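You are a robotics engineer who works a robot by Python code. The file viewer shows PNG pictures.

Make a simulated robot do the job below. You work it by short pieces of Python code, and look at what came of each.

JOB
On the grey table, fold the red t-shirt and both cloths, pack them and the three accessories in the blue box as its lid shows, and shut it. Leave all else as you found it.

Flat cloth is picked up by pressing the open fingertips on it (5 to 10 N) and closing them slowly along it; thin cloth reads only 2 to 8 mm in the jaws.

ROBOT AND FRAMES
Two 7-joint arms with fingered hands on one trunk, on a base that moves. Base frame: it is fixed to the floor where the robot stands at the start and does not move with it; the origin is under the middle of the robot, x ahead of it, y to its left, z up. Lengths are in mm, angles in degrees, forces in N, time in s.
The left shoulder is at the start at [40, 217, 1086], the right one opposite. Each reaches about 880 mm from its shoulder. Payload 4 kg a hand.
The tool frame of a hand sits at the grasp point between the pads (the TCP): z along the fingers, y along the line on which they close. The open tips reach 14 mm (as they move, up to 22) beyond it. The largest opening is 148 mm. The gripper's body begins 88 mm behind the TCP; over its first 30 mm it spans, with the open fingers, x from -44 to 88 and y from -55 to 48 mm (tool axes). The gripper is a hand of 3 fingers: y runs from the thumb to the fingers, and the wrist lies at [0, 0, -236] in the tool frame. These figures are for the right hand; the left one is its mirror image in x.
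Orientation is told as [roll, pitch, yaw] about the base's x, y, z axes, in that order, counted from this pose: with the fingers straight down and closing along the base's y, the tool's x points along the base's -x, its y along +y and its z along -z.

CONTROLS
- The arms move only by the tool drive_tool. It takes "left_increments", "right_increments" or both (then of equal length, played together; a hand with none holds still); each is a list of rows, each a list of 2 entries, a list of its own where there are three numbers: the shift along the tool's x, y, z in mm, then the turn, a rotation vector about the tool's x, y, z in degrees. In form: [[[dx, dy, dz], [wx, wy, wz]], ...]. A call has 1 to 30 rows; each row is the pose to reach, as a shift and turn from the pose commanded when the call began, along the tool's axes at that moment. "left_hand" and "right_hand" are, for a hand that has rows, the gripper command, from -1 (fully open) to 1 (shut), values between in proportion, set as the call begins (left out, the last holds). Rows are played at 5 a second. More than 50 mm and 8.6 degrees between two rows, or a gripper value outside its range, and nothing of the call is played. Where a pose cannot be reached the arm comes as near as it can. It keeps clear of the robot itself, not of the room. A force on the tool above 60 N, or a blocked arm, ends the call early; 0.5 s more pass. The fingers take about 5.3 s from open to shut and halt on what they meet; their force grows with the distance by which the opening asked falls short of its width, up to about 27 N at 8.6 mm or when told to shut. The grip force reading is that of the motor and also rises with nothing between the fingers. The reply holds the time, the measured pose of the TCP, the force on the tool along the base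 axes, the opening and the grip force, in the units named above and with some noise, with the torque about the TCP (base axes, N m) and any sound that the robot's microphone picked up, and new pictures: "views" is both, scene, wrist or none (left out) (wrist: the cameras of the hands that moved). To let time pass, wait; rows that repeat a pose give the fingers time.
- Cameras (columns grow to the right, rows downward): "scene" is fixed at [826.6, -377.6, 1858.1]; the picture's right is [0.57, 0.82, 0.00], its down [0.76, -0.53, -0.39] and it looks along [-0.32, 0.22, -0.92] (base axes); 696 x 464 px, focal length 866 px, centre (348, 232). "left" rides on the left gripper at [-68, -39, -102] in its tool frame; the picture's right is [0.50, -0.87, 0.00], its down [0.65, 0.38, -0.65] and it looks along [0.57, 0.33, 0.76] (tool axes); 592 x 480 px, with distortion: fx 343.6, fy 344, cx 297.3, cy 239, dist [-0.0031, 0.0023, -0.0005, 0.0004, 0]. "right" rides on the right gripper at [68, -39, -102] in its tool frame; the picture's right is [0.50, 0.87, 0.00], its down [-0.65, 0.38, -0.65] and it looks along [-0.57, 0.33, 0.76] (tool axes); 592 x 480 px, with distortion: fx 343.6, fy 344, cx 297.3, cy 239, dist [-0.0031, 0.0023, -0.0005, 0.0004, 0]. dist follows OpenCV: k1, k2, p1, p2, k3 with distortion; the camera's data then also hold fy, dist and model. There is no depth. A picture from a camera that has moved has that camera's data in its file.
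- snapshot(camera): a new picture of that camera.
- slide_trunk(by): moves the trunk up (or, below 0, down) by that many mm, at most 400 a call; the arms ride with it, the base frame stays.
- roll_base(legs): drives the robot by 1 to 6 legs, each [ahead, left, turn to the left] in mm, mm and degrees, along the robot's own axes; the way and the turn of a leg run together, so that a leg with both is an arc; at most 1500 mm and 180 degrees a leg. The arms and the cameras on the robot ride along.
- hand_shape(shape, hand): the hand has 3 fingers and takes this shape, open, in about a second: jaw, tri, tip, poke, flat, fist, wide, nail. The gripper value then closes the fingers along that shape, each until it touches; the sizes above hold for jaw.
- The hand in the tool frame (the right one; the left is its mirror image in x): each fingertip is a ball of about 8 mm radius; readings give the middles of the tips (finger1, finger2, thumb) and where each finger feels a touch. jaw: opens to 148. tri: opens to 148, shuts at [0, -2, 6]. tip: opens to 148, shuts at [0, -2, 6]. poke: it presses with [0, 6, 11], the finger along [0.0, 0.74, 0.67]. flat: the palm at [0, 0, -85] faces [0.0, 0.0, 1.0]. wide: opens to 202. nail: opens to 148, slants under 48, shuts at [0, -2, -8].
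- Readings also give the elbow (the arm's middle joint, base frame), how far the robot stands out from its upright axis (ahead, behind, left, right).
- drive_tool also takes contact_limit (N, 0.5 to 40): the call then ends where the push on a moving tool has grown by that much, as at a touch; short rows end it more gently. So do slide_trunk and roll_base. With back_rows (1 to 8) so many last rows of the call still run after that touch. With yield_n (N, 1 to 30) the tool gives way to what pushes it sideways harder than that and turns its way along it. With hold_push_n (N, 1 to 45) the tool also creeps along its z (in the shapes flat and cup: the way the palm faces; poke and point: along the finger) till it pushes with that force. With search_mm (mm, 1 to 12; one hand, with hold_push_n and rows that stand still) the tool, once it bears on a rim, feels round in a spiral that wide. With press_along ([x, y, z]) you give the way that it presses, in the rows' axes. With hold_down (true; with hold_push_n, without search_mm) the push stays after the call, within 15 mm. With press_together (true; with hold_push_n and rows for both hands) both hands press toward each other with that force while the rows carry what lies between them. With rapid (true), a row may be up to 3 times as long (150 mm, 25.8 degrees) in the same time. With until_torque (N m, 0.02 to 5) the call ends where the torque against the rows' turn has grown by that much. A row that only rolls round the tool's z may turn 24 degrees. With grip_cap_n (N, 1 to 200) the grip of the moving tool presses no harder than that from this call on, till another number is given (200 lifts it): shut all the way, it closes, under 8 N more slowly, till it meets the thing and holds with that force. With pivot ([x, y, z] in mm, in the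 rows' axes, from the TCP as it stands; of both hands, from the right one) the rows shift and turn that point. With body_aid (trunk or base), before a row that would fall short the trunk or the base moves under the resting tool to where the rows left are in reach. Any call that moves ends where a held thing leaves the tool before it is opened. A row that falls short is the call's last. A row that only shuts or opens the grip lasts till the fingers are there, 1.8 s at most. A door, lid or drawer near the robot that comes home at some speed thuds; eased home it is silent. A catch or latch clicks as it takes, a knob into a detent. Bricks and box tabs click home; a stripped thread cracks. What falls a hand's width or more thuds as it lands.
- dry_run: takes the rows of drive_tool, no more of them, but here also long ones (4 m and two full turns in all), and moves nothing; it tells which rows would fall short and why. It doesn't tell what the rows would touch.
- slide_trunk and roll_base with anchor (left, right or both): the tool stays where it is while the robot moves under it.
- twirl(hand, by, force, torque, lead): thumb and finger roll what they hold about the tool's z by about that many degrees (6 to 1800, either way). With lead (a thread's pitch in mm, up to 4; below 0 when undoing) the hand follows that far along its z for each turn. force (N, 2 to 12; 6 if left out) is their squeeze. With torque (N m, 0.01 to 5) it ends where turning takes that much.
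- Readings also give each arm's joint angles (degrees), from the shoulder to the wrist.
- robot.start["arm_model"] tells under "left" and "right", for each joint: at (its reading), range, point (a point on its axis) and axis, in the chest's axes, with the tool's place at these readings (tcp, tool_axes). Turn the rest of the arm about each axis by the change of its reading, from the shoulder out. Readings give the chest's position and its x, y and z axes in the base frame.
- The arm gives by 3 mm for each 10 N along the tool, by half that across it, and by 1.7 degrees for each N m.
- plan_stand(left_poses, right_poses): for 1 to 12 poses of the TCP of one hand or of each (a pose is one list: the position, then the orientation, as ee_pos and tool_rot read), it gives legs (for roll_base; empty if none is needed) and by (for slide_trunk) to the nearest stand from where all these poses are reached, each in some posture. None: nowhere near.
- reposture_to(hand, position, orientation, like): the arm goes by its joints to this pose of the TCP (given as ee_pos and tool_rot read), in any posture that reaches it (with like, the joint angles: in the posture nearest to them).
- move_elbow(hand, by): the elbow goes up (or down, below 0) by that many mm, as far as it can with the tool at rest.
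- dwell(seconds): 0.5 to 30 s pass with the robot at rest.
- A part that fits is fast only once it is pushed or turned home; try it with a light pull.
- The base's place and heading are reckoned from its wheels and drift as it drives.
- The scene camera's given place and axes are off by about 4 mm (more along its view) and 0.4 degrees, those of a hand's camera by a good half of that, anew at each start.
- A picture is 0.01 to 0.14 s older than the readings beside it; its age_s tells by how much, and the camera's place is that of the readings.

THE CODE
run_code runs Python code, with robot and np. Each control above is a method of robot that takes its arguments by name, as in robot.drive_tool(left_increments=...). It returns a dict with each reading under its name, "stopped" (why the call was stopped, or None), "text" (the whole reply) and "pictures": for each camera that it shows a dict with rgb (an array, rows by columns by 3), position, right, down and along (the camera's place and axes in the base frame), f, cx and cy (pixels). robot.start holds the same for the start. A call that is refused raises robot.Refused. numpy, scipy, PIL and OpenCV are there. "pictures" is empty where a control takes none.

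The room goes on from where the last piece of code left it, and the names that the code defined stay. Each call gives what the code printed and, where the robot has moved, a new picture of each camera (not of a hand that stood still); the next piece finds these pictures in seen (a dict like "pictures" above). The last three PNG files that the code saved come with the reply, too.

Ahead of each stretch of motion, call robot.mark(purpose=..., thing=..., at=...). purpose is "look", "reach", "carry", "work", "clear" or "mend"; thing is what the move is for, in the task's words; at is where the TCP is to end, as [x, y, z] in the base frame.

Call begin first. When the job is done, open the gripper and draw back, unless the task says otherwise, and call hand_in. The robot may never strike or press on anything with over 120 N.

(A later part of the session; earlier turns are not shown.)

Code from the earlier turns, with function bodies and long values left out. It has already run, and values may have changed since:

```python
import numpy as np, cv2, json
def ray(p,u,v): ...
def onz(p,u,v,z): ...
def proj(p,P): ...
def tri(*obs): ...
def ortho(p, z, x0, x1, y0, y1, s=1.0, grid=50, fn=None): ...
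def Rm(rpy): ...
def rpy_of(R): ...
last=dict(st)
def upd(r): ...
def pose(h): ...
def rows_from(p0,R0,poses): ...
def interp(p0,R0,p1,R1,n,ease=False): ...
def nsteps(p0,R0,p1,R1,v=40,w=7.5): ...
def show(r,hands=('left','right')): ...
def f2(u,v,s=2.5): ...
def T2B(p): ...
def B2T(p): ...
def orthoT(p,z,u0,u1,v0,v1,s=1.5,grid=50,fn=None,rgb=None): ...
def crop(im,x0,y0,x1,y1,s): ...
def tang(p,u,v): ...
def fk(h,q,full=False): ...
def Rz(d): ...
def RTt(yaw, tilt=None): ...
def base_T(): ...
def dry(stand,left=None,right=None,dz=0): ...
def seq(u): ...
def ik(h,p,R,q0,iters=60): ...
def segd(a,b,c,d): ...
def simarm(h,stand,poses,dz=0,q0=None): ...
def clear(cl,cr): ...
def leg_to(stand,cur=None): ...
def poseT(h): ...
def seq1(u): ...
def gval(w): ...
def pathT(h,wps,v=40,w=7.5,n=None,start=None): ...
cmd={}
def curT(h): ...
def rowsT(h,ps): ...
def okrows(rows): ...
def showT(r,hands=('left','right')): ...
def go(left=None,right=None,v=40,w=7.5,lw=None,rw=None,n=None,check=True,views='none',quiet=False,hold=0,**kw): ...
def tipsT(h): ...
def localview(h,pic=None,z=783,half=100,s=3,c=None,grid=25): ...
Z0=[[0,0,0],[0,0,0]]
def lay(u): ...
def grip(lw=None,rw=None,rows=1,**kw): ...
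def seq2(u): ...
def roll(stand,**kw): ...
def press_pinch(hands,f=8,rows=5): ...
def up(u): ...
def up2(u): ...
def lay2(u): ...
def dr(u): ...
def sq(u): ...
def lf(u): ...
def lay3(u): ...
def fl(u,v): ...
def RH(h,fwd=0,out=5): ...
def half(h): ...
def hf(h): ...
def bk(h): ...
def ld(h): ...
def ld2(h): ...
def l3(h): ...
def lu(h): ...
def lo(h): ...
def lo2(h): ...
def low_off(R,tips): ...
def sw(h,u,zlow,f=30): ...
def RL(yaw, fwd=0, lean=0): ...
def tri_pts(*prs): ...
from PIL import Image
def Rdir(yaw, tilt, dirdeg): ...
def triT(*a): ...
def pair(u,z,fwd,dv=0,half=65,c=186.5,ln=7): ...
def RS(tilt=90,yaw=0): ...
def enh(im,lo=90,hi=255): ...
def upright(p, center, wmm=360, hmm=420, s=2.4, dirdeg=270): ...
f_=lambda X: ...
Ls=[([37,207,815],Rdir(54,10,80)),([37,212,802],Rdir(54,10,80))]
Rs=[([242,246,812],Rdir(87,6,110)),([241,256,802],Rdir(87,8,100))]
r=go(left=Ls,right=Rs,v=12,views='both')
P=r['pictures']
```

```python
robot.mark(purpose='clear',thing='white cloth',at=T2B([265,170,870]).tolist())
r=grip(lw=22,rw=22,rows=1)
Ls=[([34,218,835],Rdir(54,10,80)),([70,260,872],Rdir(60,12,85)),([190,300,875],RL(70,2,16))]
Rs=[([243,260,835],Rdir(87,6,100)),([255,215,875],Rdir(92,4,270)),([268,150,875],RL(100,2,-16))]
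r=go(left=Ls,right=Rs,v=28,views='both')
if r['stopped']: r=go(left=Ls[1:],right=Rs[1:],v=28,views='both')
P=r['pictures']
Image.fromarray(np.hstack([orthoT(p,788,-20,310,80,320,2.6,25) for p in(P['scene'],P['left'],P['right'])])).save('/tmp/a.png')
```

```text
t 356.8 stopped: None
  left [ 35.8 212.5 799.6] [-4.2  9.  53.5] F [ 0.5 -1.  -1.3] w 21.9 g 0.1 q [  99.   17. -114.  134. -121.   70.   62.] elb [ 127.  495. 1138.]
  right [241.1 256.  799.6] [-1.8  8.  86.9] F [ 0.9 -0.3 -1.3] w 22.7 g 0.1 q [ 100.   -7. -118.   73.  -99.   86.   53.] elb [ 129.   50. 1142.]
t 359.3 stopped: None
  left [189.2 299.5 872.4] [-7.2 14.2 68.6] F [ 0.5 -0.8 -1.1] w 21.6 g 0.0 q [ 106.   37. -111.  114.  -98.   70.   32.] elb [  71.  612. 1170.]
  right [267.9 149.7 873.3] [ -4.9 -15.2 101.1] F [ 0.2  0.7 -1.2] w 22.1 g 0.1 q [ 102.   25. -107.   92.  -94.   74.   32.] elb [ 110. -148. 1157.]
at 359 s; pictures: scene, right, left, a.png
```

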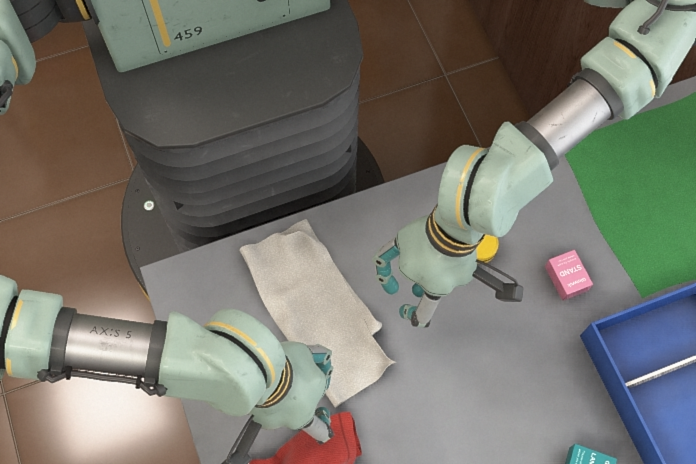

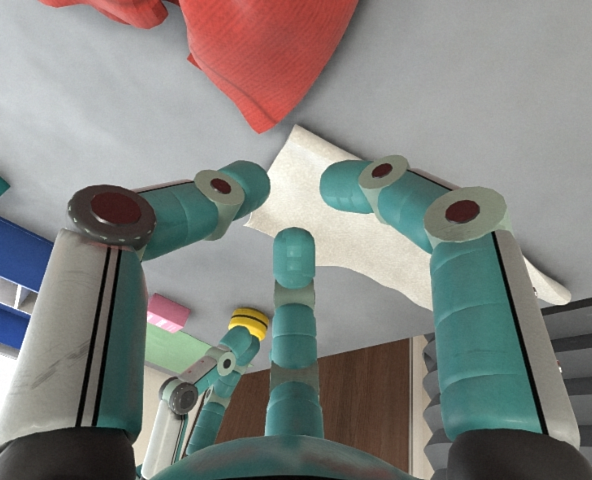

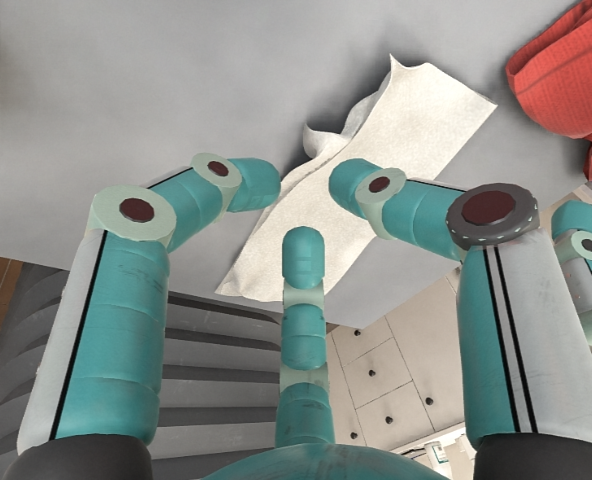

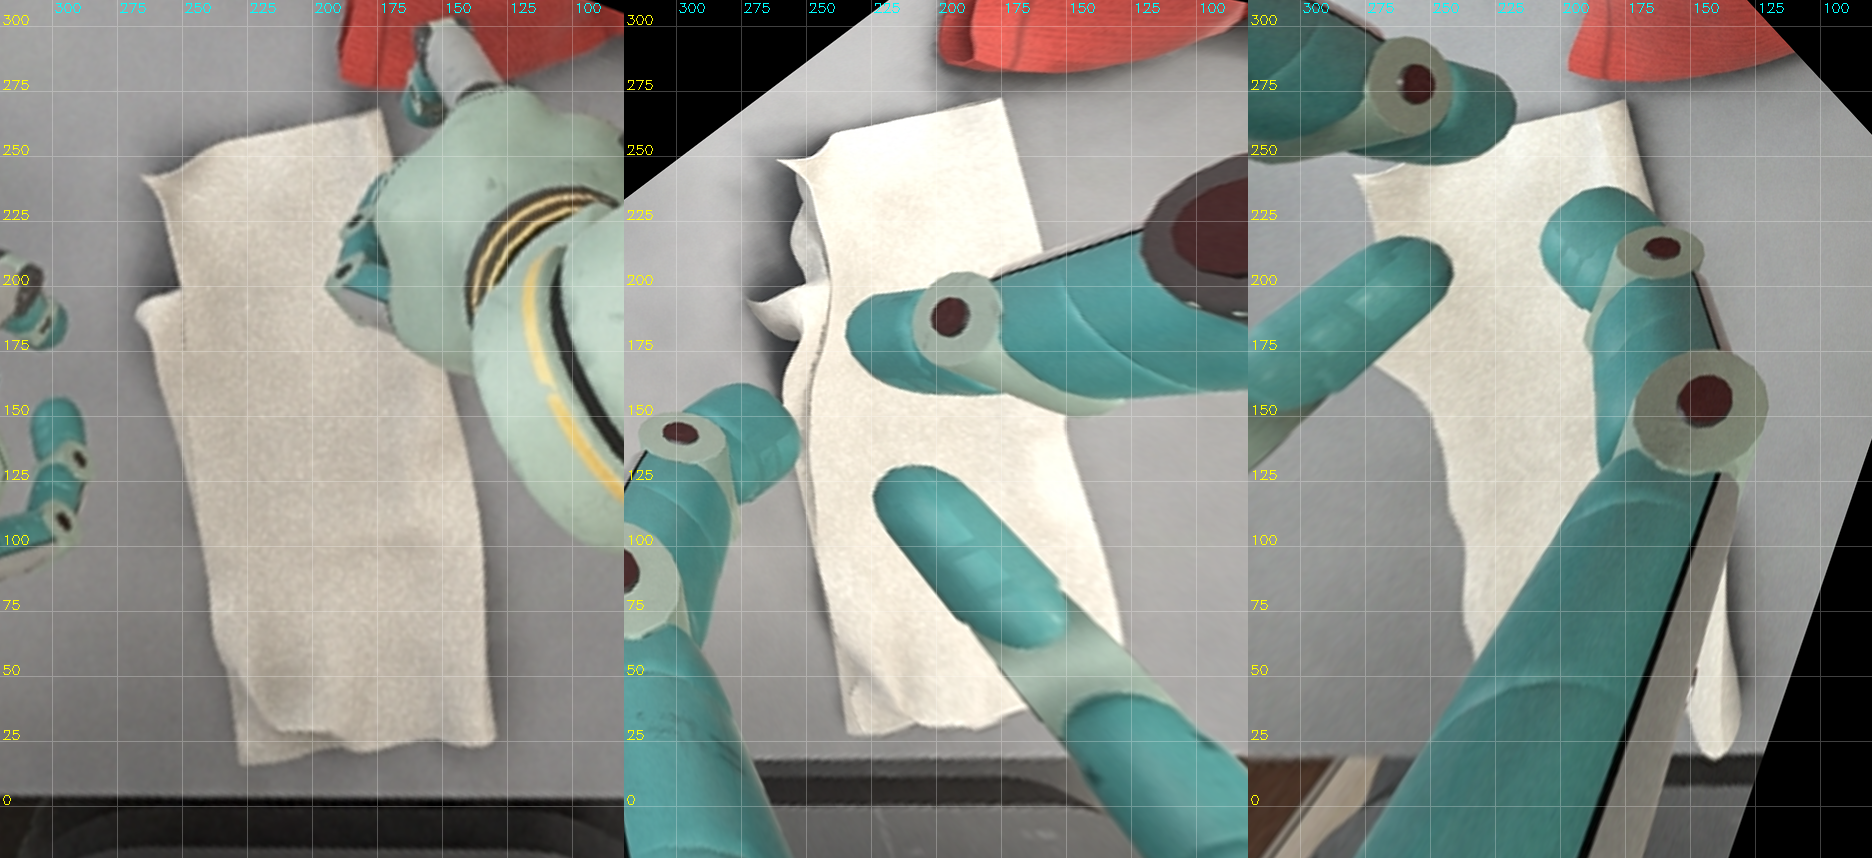

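```python
robot.mark(purpose='reach',thing='white cloth (near edge)',at=T2B([35,181,800]).tolist())
r=go(right=[([150,165,872],RL(98,0,-8)),([36,180,838],RL(95,0,0))],left=[([175,350,900],RL(72,2,18)),([160,390,915],RL(85,2,22))],rw=40,lw=40,v=32,views='both')
P=r['pictures']
Image.fromarray(localview('right',P['right'],786,80,5)).save('/tmp/a.png')
```

```text
t 361.8 stopped: None
  left [159.  389.4 912.1] [-4.2 21.8 83.6] F [ 0.2 -1.8 -1.1] w 39.2 g 0.0 q [ 111.   57. -109.  120.  -92.   74.   31.] elb [ -13.  703. 1163.]
  right [ 36.  178.5 836.1] [ 0.   0.4 94.9] F [ 0.7  0.4 -1.1] w 38.6 g 0.0 q [ 106.   11. -110.  132. -112.   80.   91.] elb [ 127.  -61. 1181.]
at 362 s; pictures: scene, right, left, a.png
```

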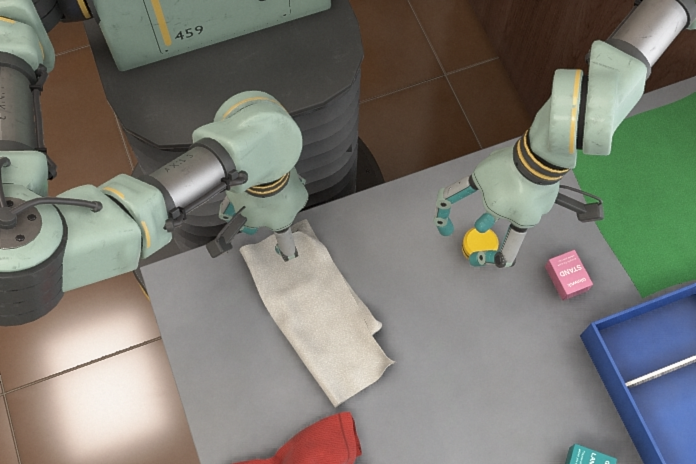

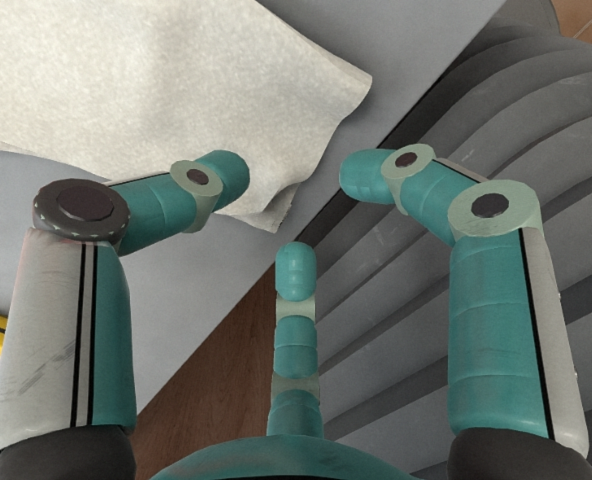

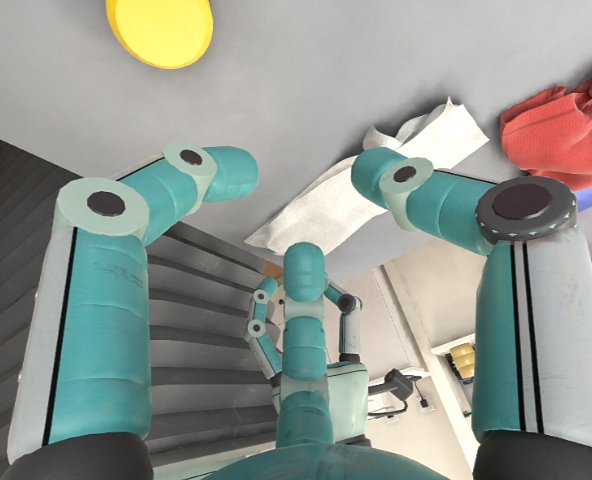

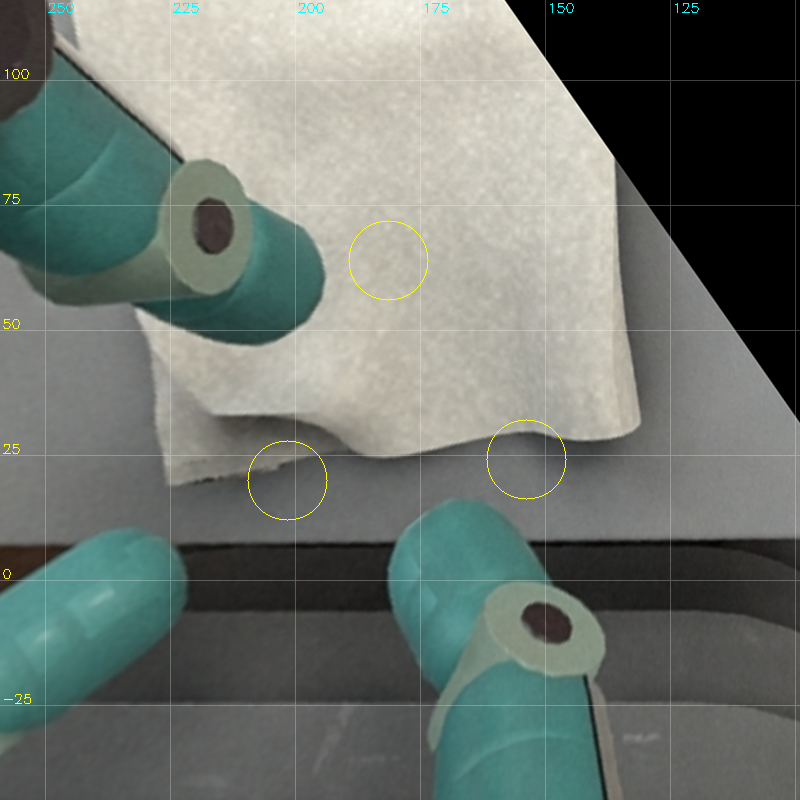

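```python
r=go(right=[([32,180,803],RL(93,0,0))],v=18,quiet=True)
r=press_pinch(['right'],f=6,rows=4)
robot.mark(purpose='work',thing='white cloth (fold in four)',at=T2B([205,210,815]).tolist())
Rs=[([38,181,835],Rdir(94,4,8)),([75,187,880],Rdir(96,16,8)),([135,198,885],Rdir(99,30,8)),([180,205,850],Rdir(101,38,8))]
print(dry(None,right=f_(Rs+[([210,211,812],Rdir(102,42,8))])))
r=go(right=Rs,v=20,views='both')
if r['stopped']: r=go(right=Rs[1:],v=20,views='both')
P=r['pictures'];l=robot.snapshot(camera='left')['pictures']['left']
Image.fromarray(np.hstack([orthoT(p,788,-20,310,80,320,2.6,25) for p in(P['scene'],l,P['right'])])).save('/tmp/a.png')
Image.fromarray(crop(l['rgb'],230,50,560,380,3)).save('/tmp/b.png')
```

```text
t 364.3 stopped: None
  right [ 32.  179.1 795.1] [-0.2  0.1 93. ] F [0.2 0.  6.5] w 39.7 g 0.1 q [ 101.    9. -115.  132. -120.   78.   97.] elb [ 134.  -52. 1150.]
t 366.9 stopped: None
  right [ 31.9 179.1 795.4] [ 0.   0.2 93. ] F [-0.1  0.5  3.8] w 2.4 g 26.5 q [ 101.    9. -115.  132. -119.   78.   96.] elb [ 134.  -52. 1150.]
[[[6.5, 4.7, 6.3], [-8.0, 3.6, 5.2], [0.0, -10.2, 4.6]]]
right hand would fall short: row 5 (row 5: the arm is stretched; short by 6.0 mm and 1.0 degrees; the last pose is in reach with the trunk moved by -50.0 mm; with body_aid the robot looks for a place from which the rows are in reach)
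t 371.3 stopped: None
  right [179.9 204.9 848.4] [ 37.8  -1.7 100.3] F [1.  0.  0.2] w 1.9 g 26.9 q [  97.   -4. -120.   55.  -81.  120.   -3.] elb [ 135.   30. 1123.]
at 371 s; pictures: scene, right, a.png, b.png
```

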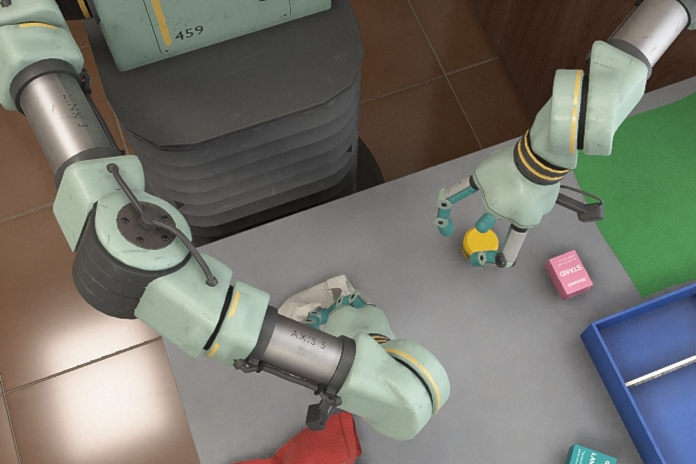

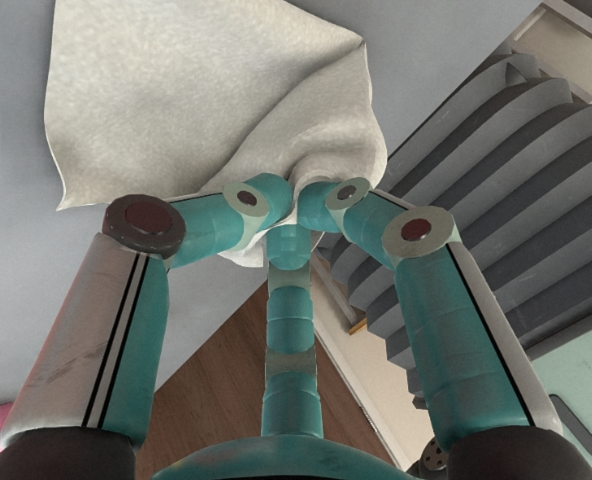

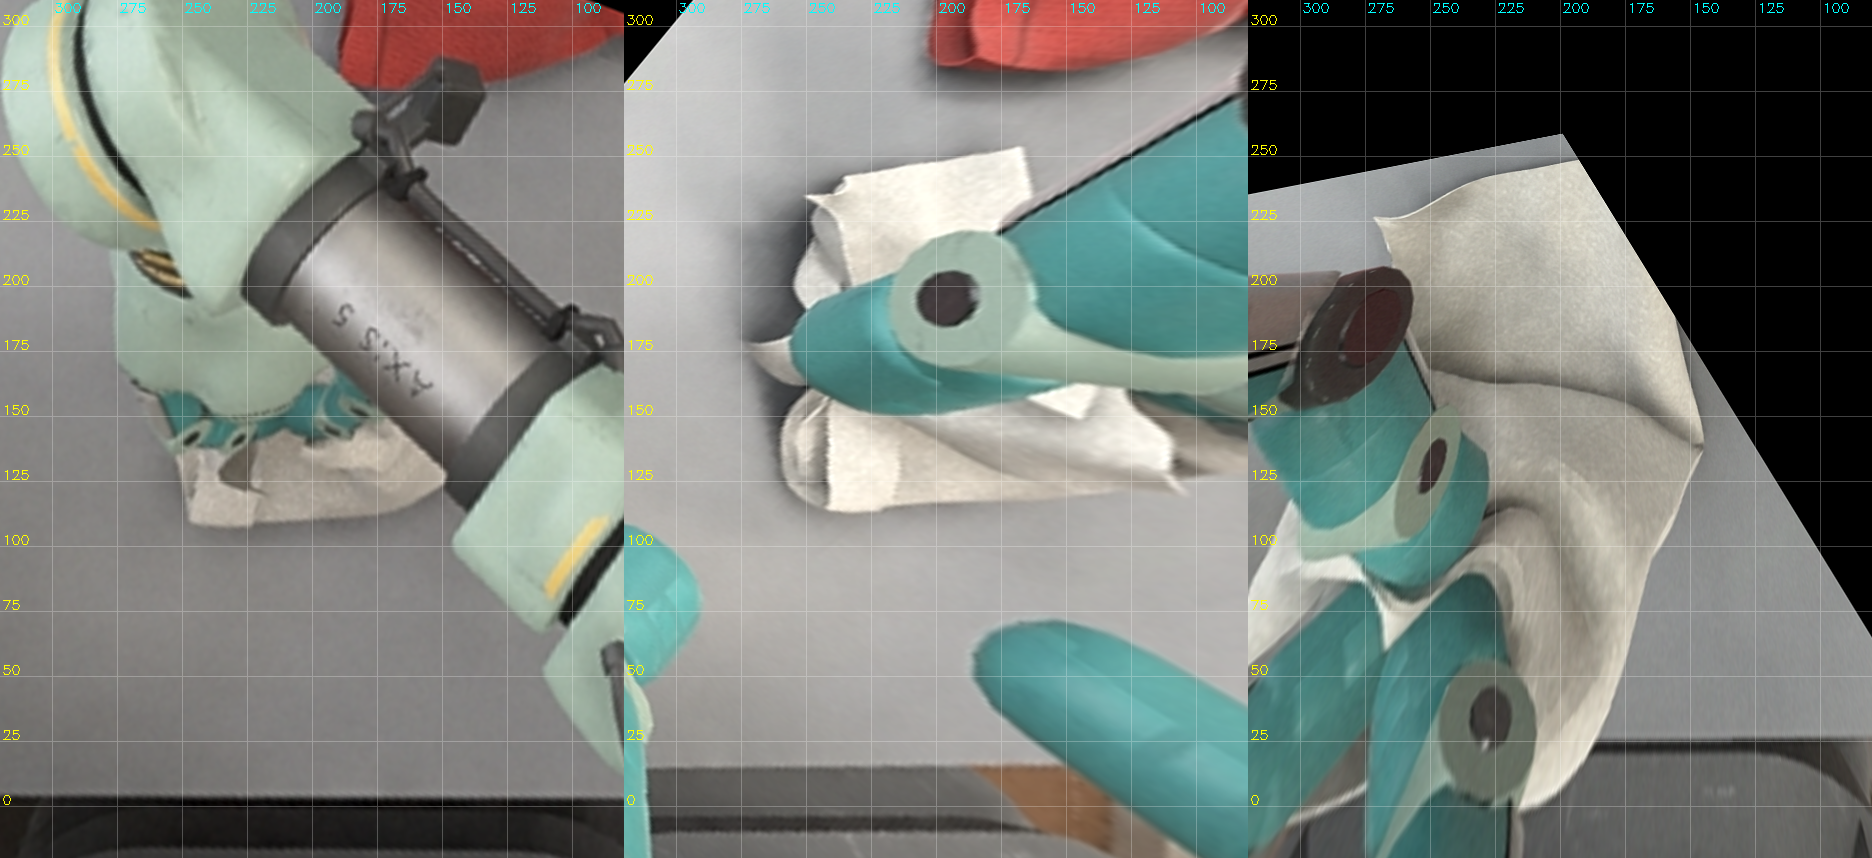

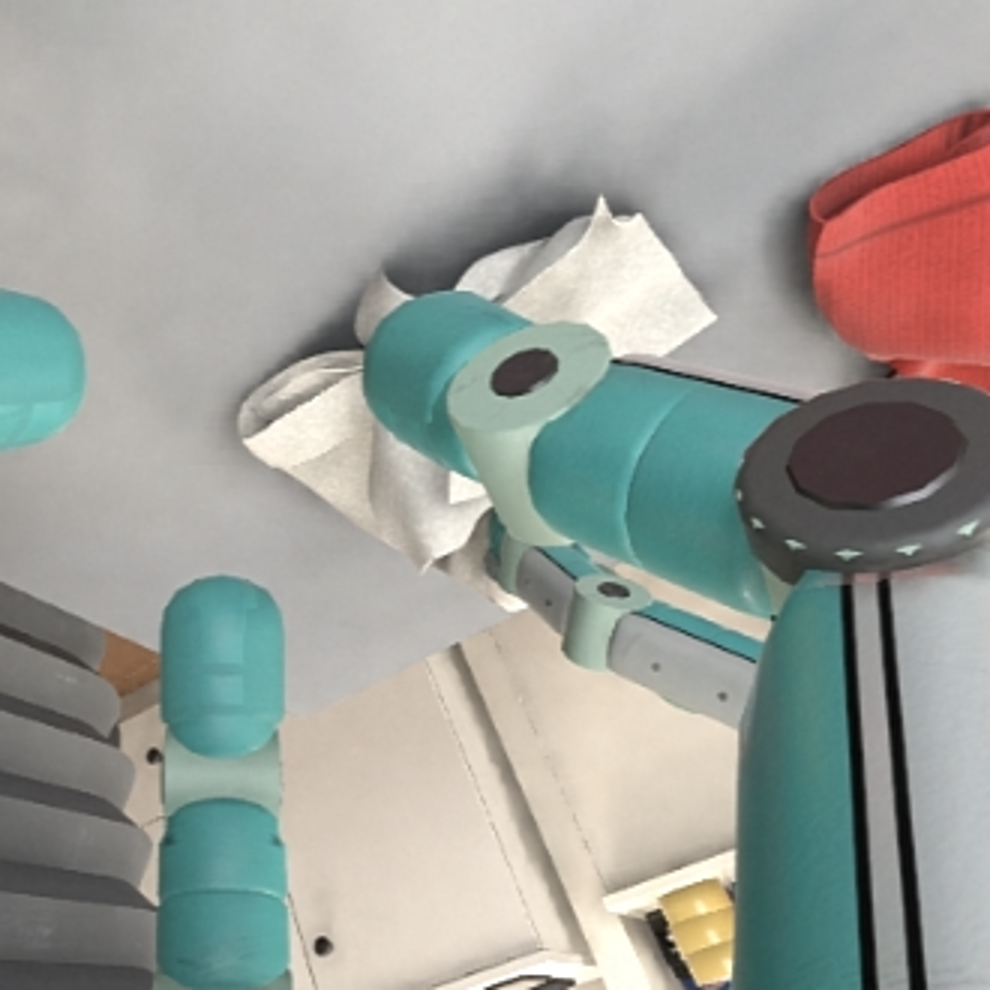

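```python
robot.mark(purpose='work',thing='white cloth (fold in four)',at=T2B([204,207,812]).tolist())
r=go(right=[([204,207,813],Rdir(102,41,4))],v=14,views='both')
P=r['pictures'];l=robot.snapshot(camera='left')['pictures']['left']
Image.fromarray(np.hstack([orthoT(p,790,60,310,100,320,2.8,25) for p in(P['scene'],l,P['right'])])).save('/tmp/a.png')
Image.fromarray(crop(l['rgb'],230,50,560,380,3)).save('/tmp/b.png')
```

```text
t 373.4 stopped: None
  right [203.7 207.4 811.1] [ 40.5  -5.1 100.1] F [ 1.2 -0.6  0.9] w 1.9 g 26.7 q [  90.  -11. -128.   33.  -83.  131.  -23.] elb [ 127.   71. 1073.]
at 373 s; pictures: scene, right, a.png, b.png
```

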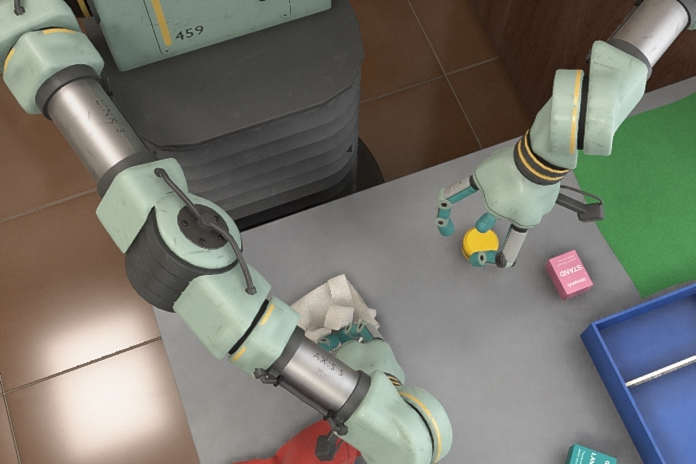

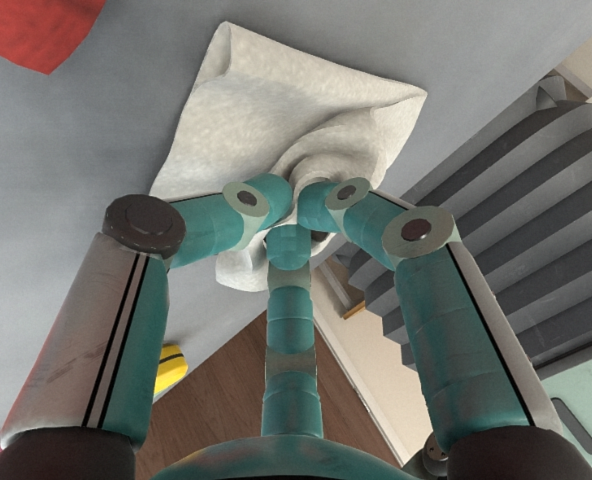

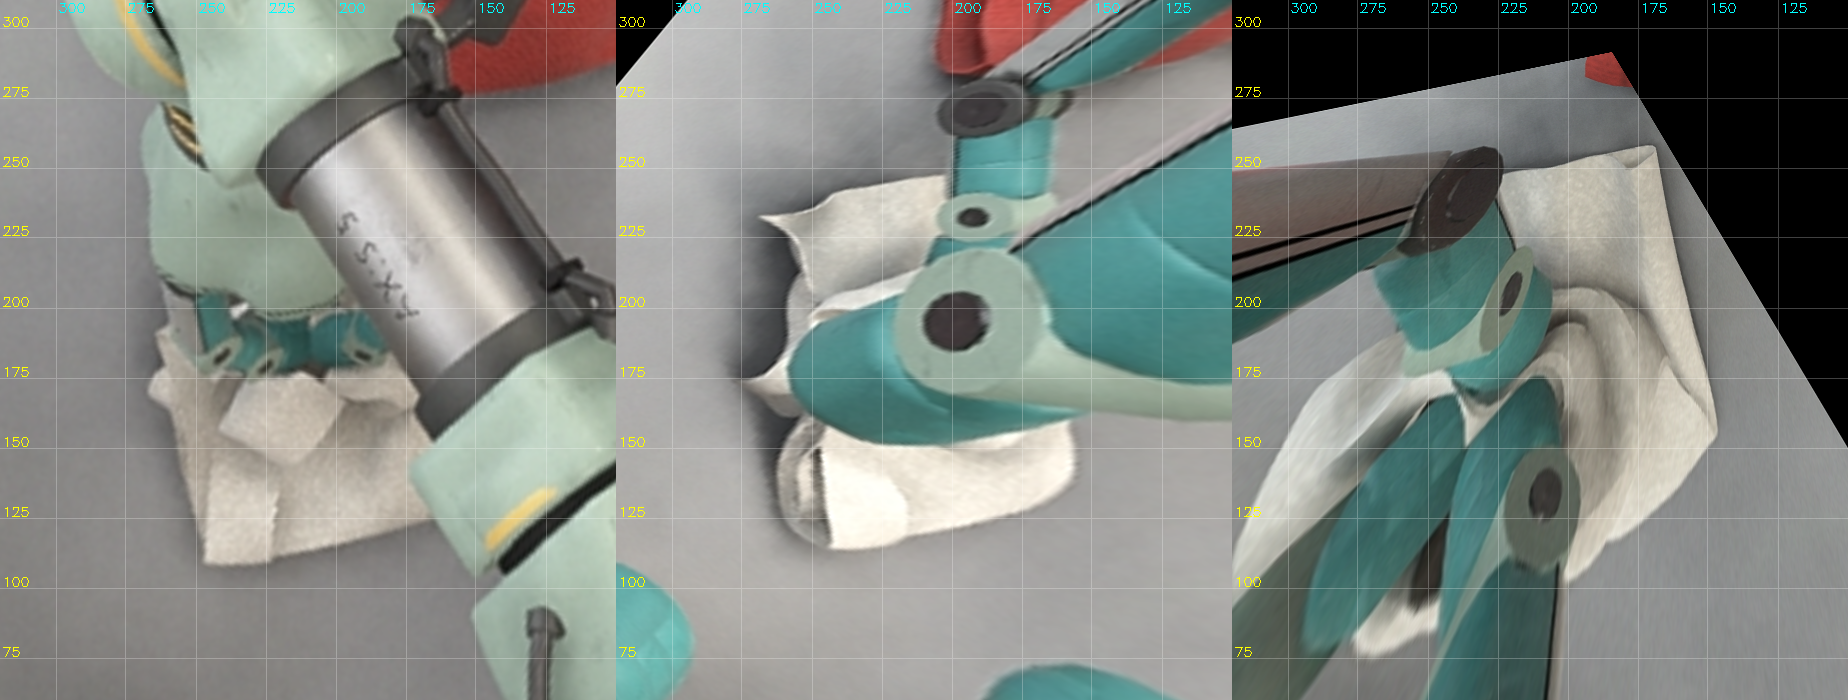

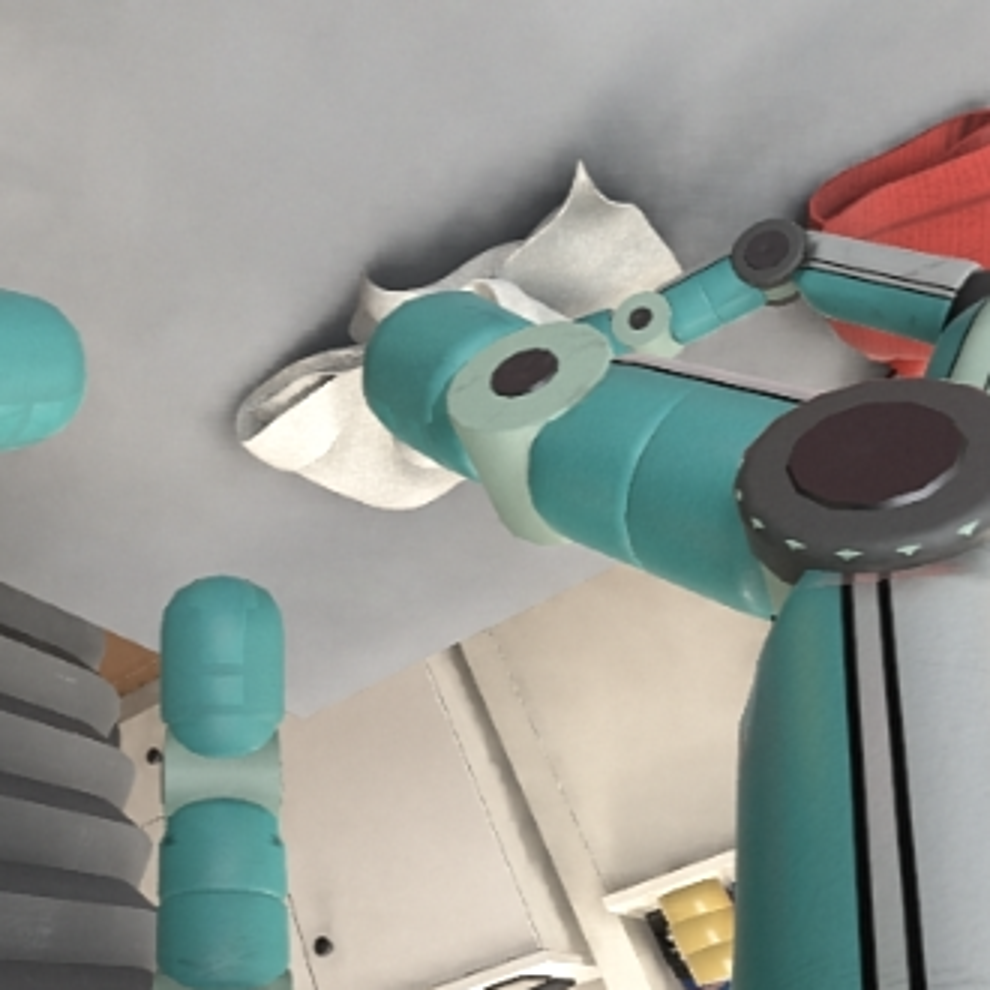

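```python
robot.mark(purpose='clear',thing='white cloth',at=T2B([265,150,885]).tolist())
r=grip(rw=20,rows=1)
r=go(right=[([222,207,822],Rdir(102,34,0)),([245,200,850],Rdir(102,22,345)),([262,150,885],Rdir(102,14,280))],v=20,views='both')
if r['stopped']: r=go(right=[([262,150,885],Rdir(102,14,280))],v=20,views='both')
P=r['pictures'];l=robot.snapshot(camera='left')['pictures']['left']
Image.fromarray(np.hstack([orthoT(p,792,60,310,100,320,2.8,25) for p in(P['scene'],l,P['right'])])).save('/tmp/a.png')
Image.fromarray(crop(l['rgb'],280,50,530,260,4)).save('/tmp/b.png')
```

```text
t 374.9 stopped: None
  right [203.9 207.  811.6] [ 40.5  -5.2 100.1] F [ 1.4 -0.4  0.8] w 19.2 g 2.8 q [  90.  -10. -128.   34.  -83.  131.  -23.] elb [ 129.   70. 1073.]
t 376.4 stopped: stopped in row 5 (right hand): the held thing left the tool; the commanded pose is now the measured one
  right [248.3 193.6 857.1] [ 15.5 -10.5 100.7] F [ 0.5  0.1 -0.8] w 20.2 g 0.1 q [ 100.    8. -112.   68.  -83.   95.   10.] elb [ 135.  -44. 1146.]
t 378.3 stopped: None
  right [262.7 150.3 884.9] [ -0.4 -13.8 102. ] F [ 0.1  0.8 -1.9] w 20.2 g 0.1 q [ 104.   23. -108.   88.  -90.   79.   25.] elb [ 114. -133. 1169.]
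at 378 s; pictures: scene, right, a.png, b.png
```

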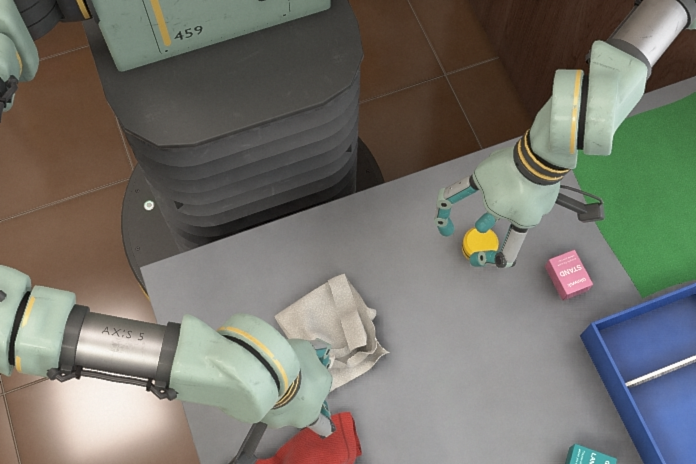

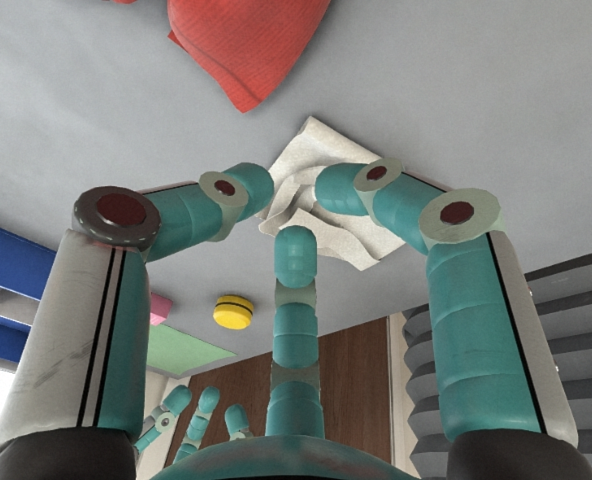

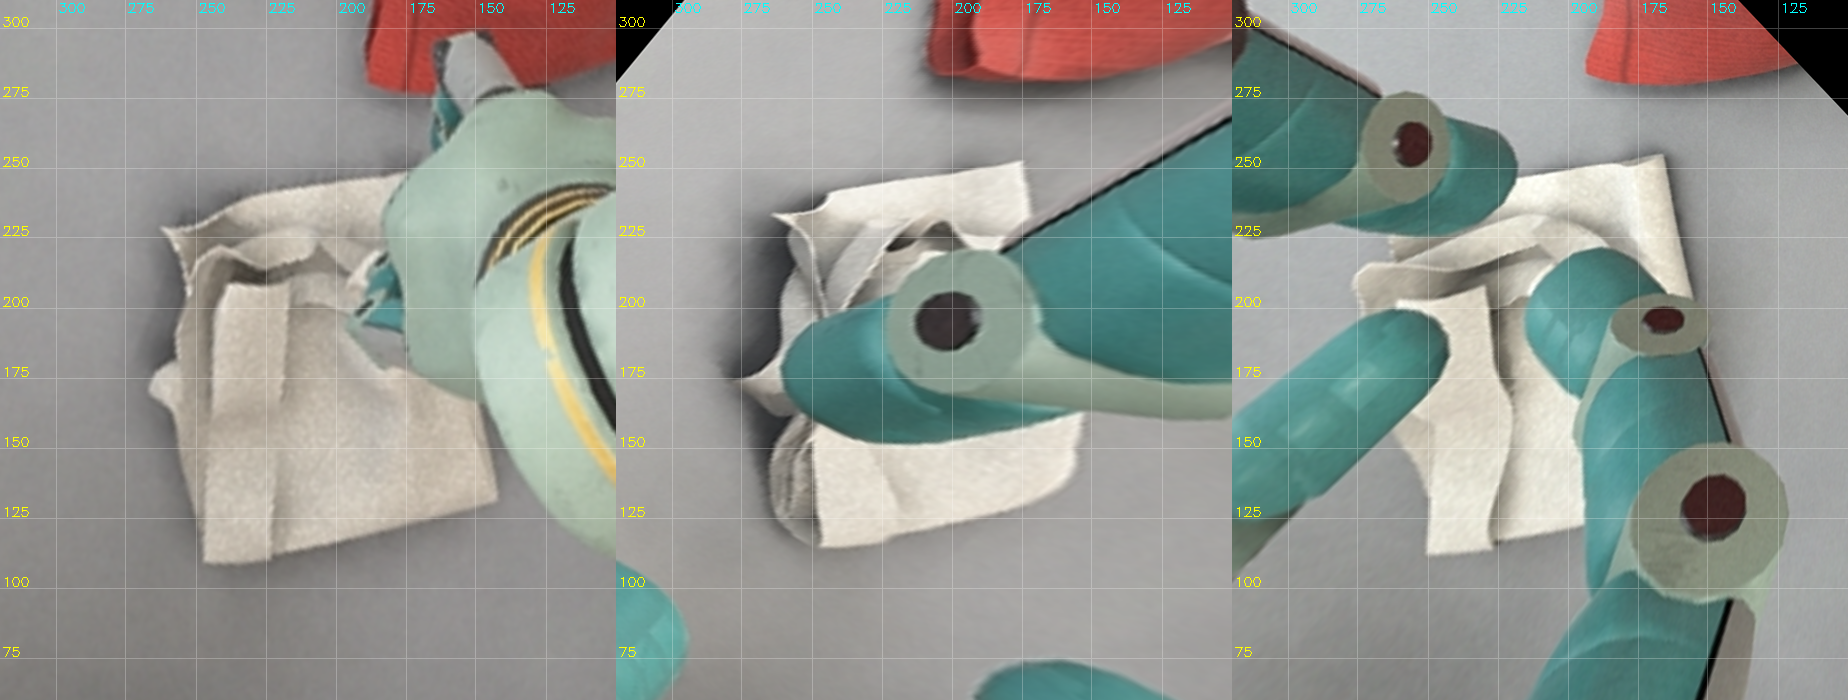

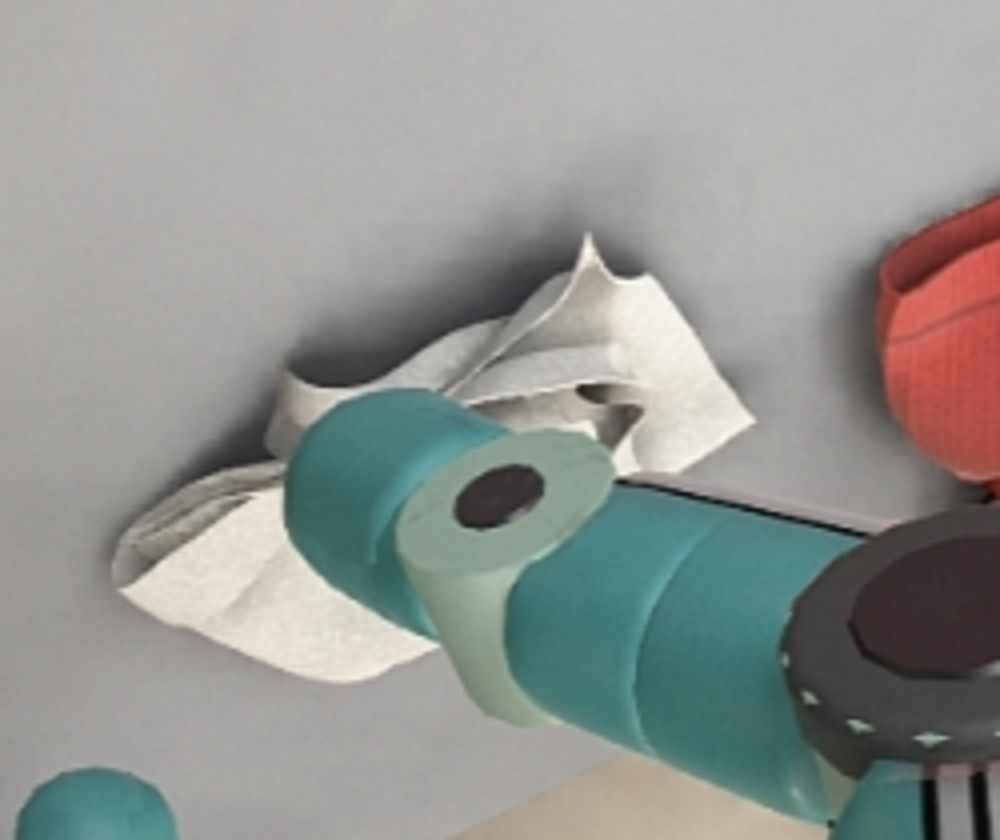

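```python
robot.mark(purpose='work',thing='white cloth (smooth the fold)',at=T2B([182,212,800]).tolist())
r=go(right=[([190,190,860],RL(114,0,-4)),([168,203,830],RL(120,0,0)),([168,203,812],RL(120,0,0))],rw=26,v=25,quiet=True)
r=upd(robot.drive_tool(right_increments=[Z0]*5,hold_push_n=3));cmd.pop('right',None);showT(r,['right'])
p=poseT('right')[0]
r=go(right=[([183,212,p[2]],RL(120,0,0))],rw=102,n=13,hold_push_n=2.5,views='both')
print(tipsT('right'))
l=robot.snapshot(camera='left')['pictures']['left']
Image.fromarray(crop(l['rgb'],280,50,530,260,4)).save('/tmp/b.png')
```

```text
t 381.6 stopped: None
  right [169.3 203.9 805.2] [ -0.2   0.  119.9] F [ 0.   0.4 -1.1] w 26.5 g 0.1 q [ 102.    9. -116.  103. -104.   76.   39.] elb [ 132.  -50. 1159.]
t 384.7 stopped: None
  right [182.1 211.5 796.5] [  0.   -0.4 120. ] F [-0.2  0.1  1.3] w 101.8 g 0.0 q [ 101.    8. -116.   99. -103.   76.   36.] elb [ 135.  -43. 1150.]
[array([182. , 152.9, 790.1]), array([131.5, 241.2, 791.2]), array([233. , 241.6, 790.8])]
at 385 s; pictures: scene, right, b.png
```

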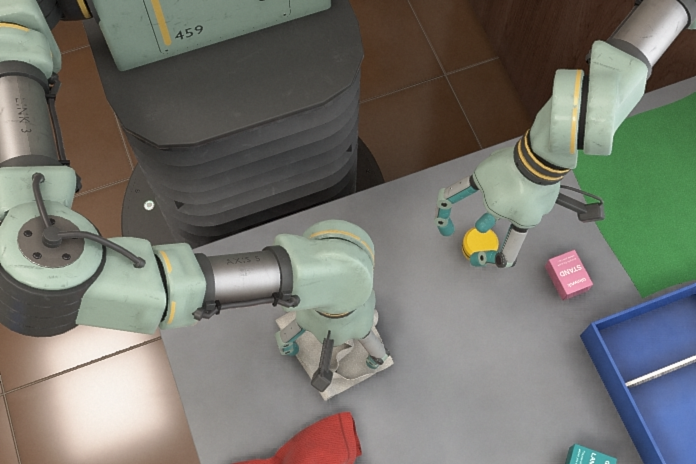

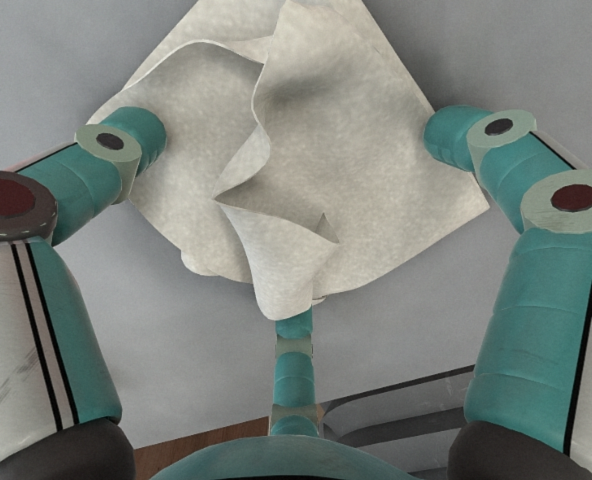

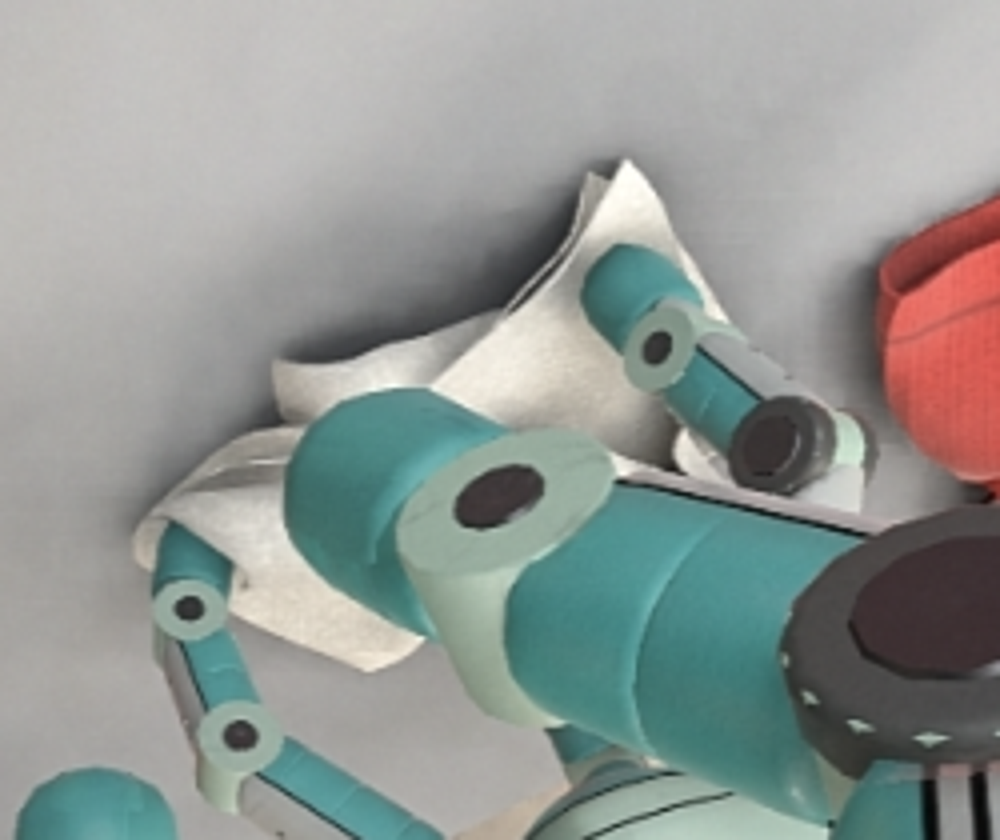

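```python
robot.mark(purpose='clear',thing='white cloth',at=T2B([215,150,885]).tolist())
r=go(right=[([182,220,825],RL(120,0,0)),([185,215,865],RL(118,0,-3)),([215,140,885],RL(112,0,-16))],v=22,views='both')
if r['stopped']: r=go(right=[([215,140,885],RL(112,0,-16))],v=22,views='both')
P=r['pictures'];l=robot.snapshot(camera='left')['pictures']['left']
Image.fromarray(np.hstack([orthoT(p,795,60,310,100,320,2.8,25) for p in(P['scene'],l,P['right'])])).save('/tmp/a.png')
Image.fromarray(np.hstack([crop(l['rgb'],280,50,530,260,3.6),crop(P['right']['rgb'],180,90,430,300,3.6)])).save('/tmp/b.png')
```

```text
t 386.9 stopped: None
  right [215.4 140.3 884.2] [ -6.  -14.5 112.9] F [-0.1  0.2 -1.8] w 101.5 g 0.0 q [ 105.   29. -107.  104.  -95.   74.   27.] elb [  97. -174. 1169.]
at 387 s; pictures: scene, right, a.png, b.png
```

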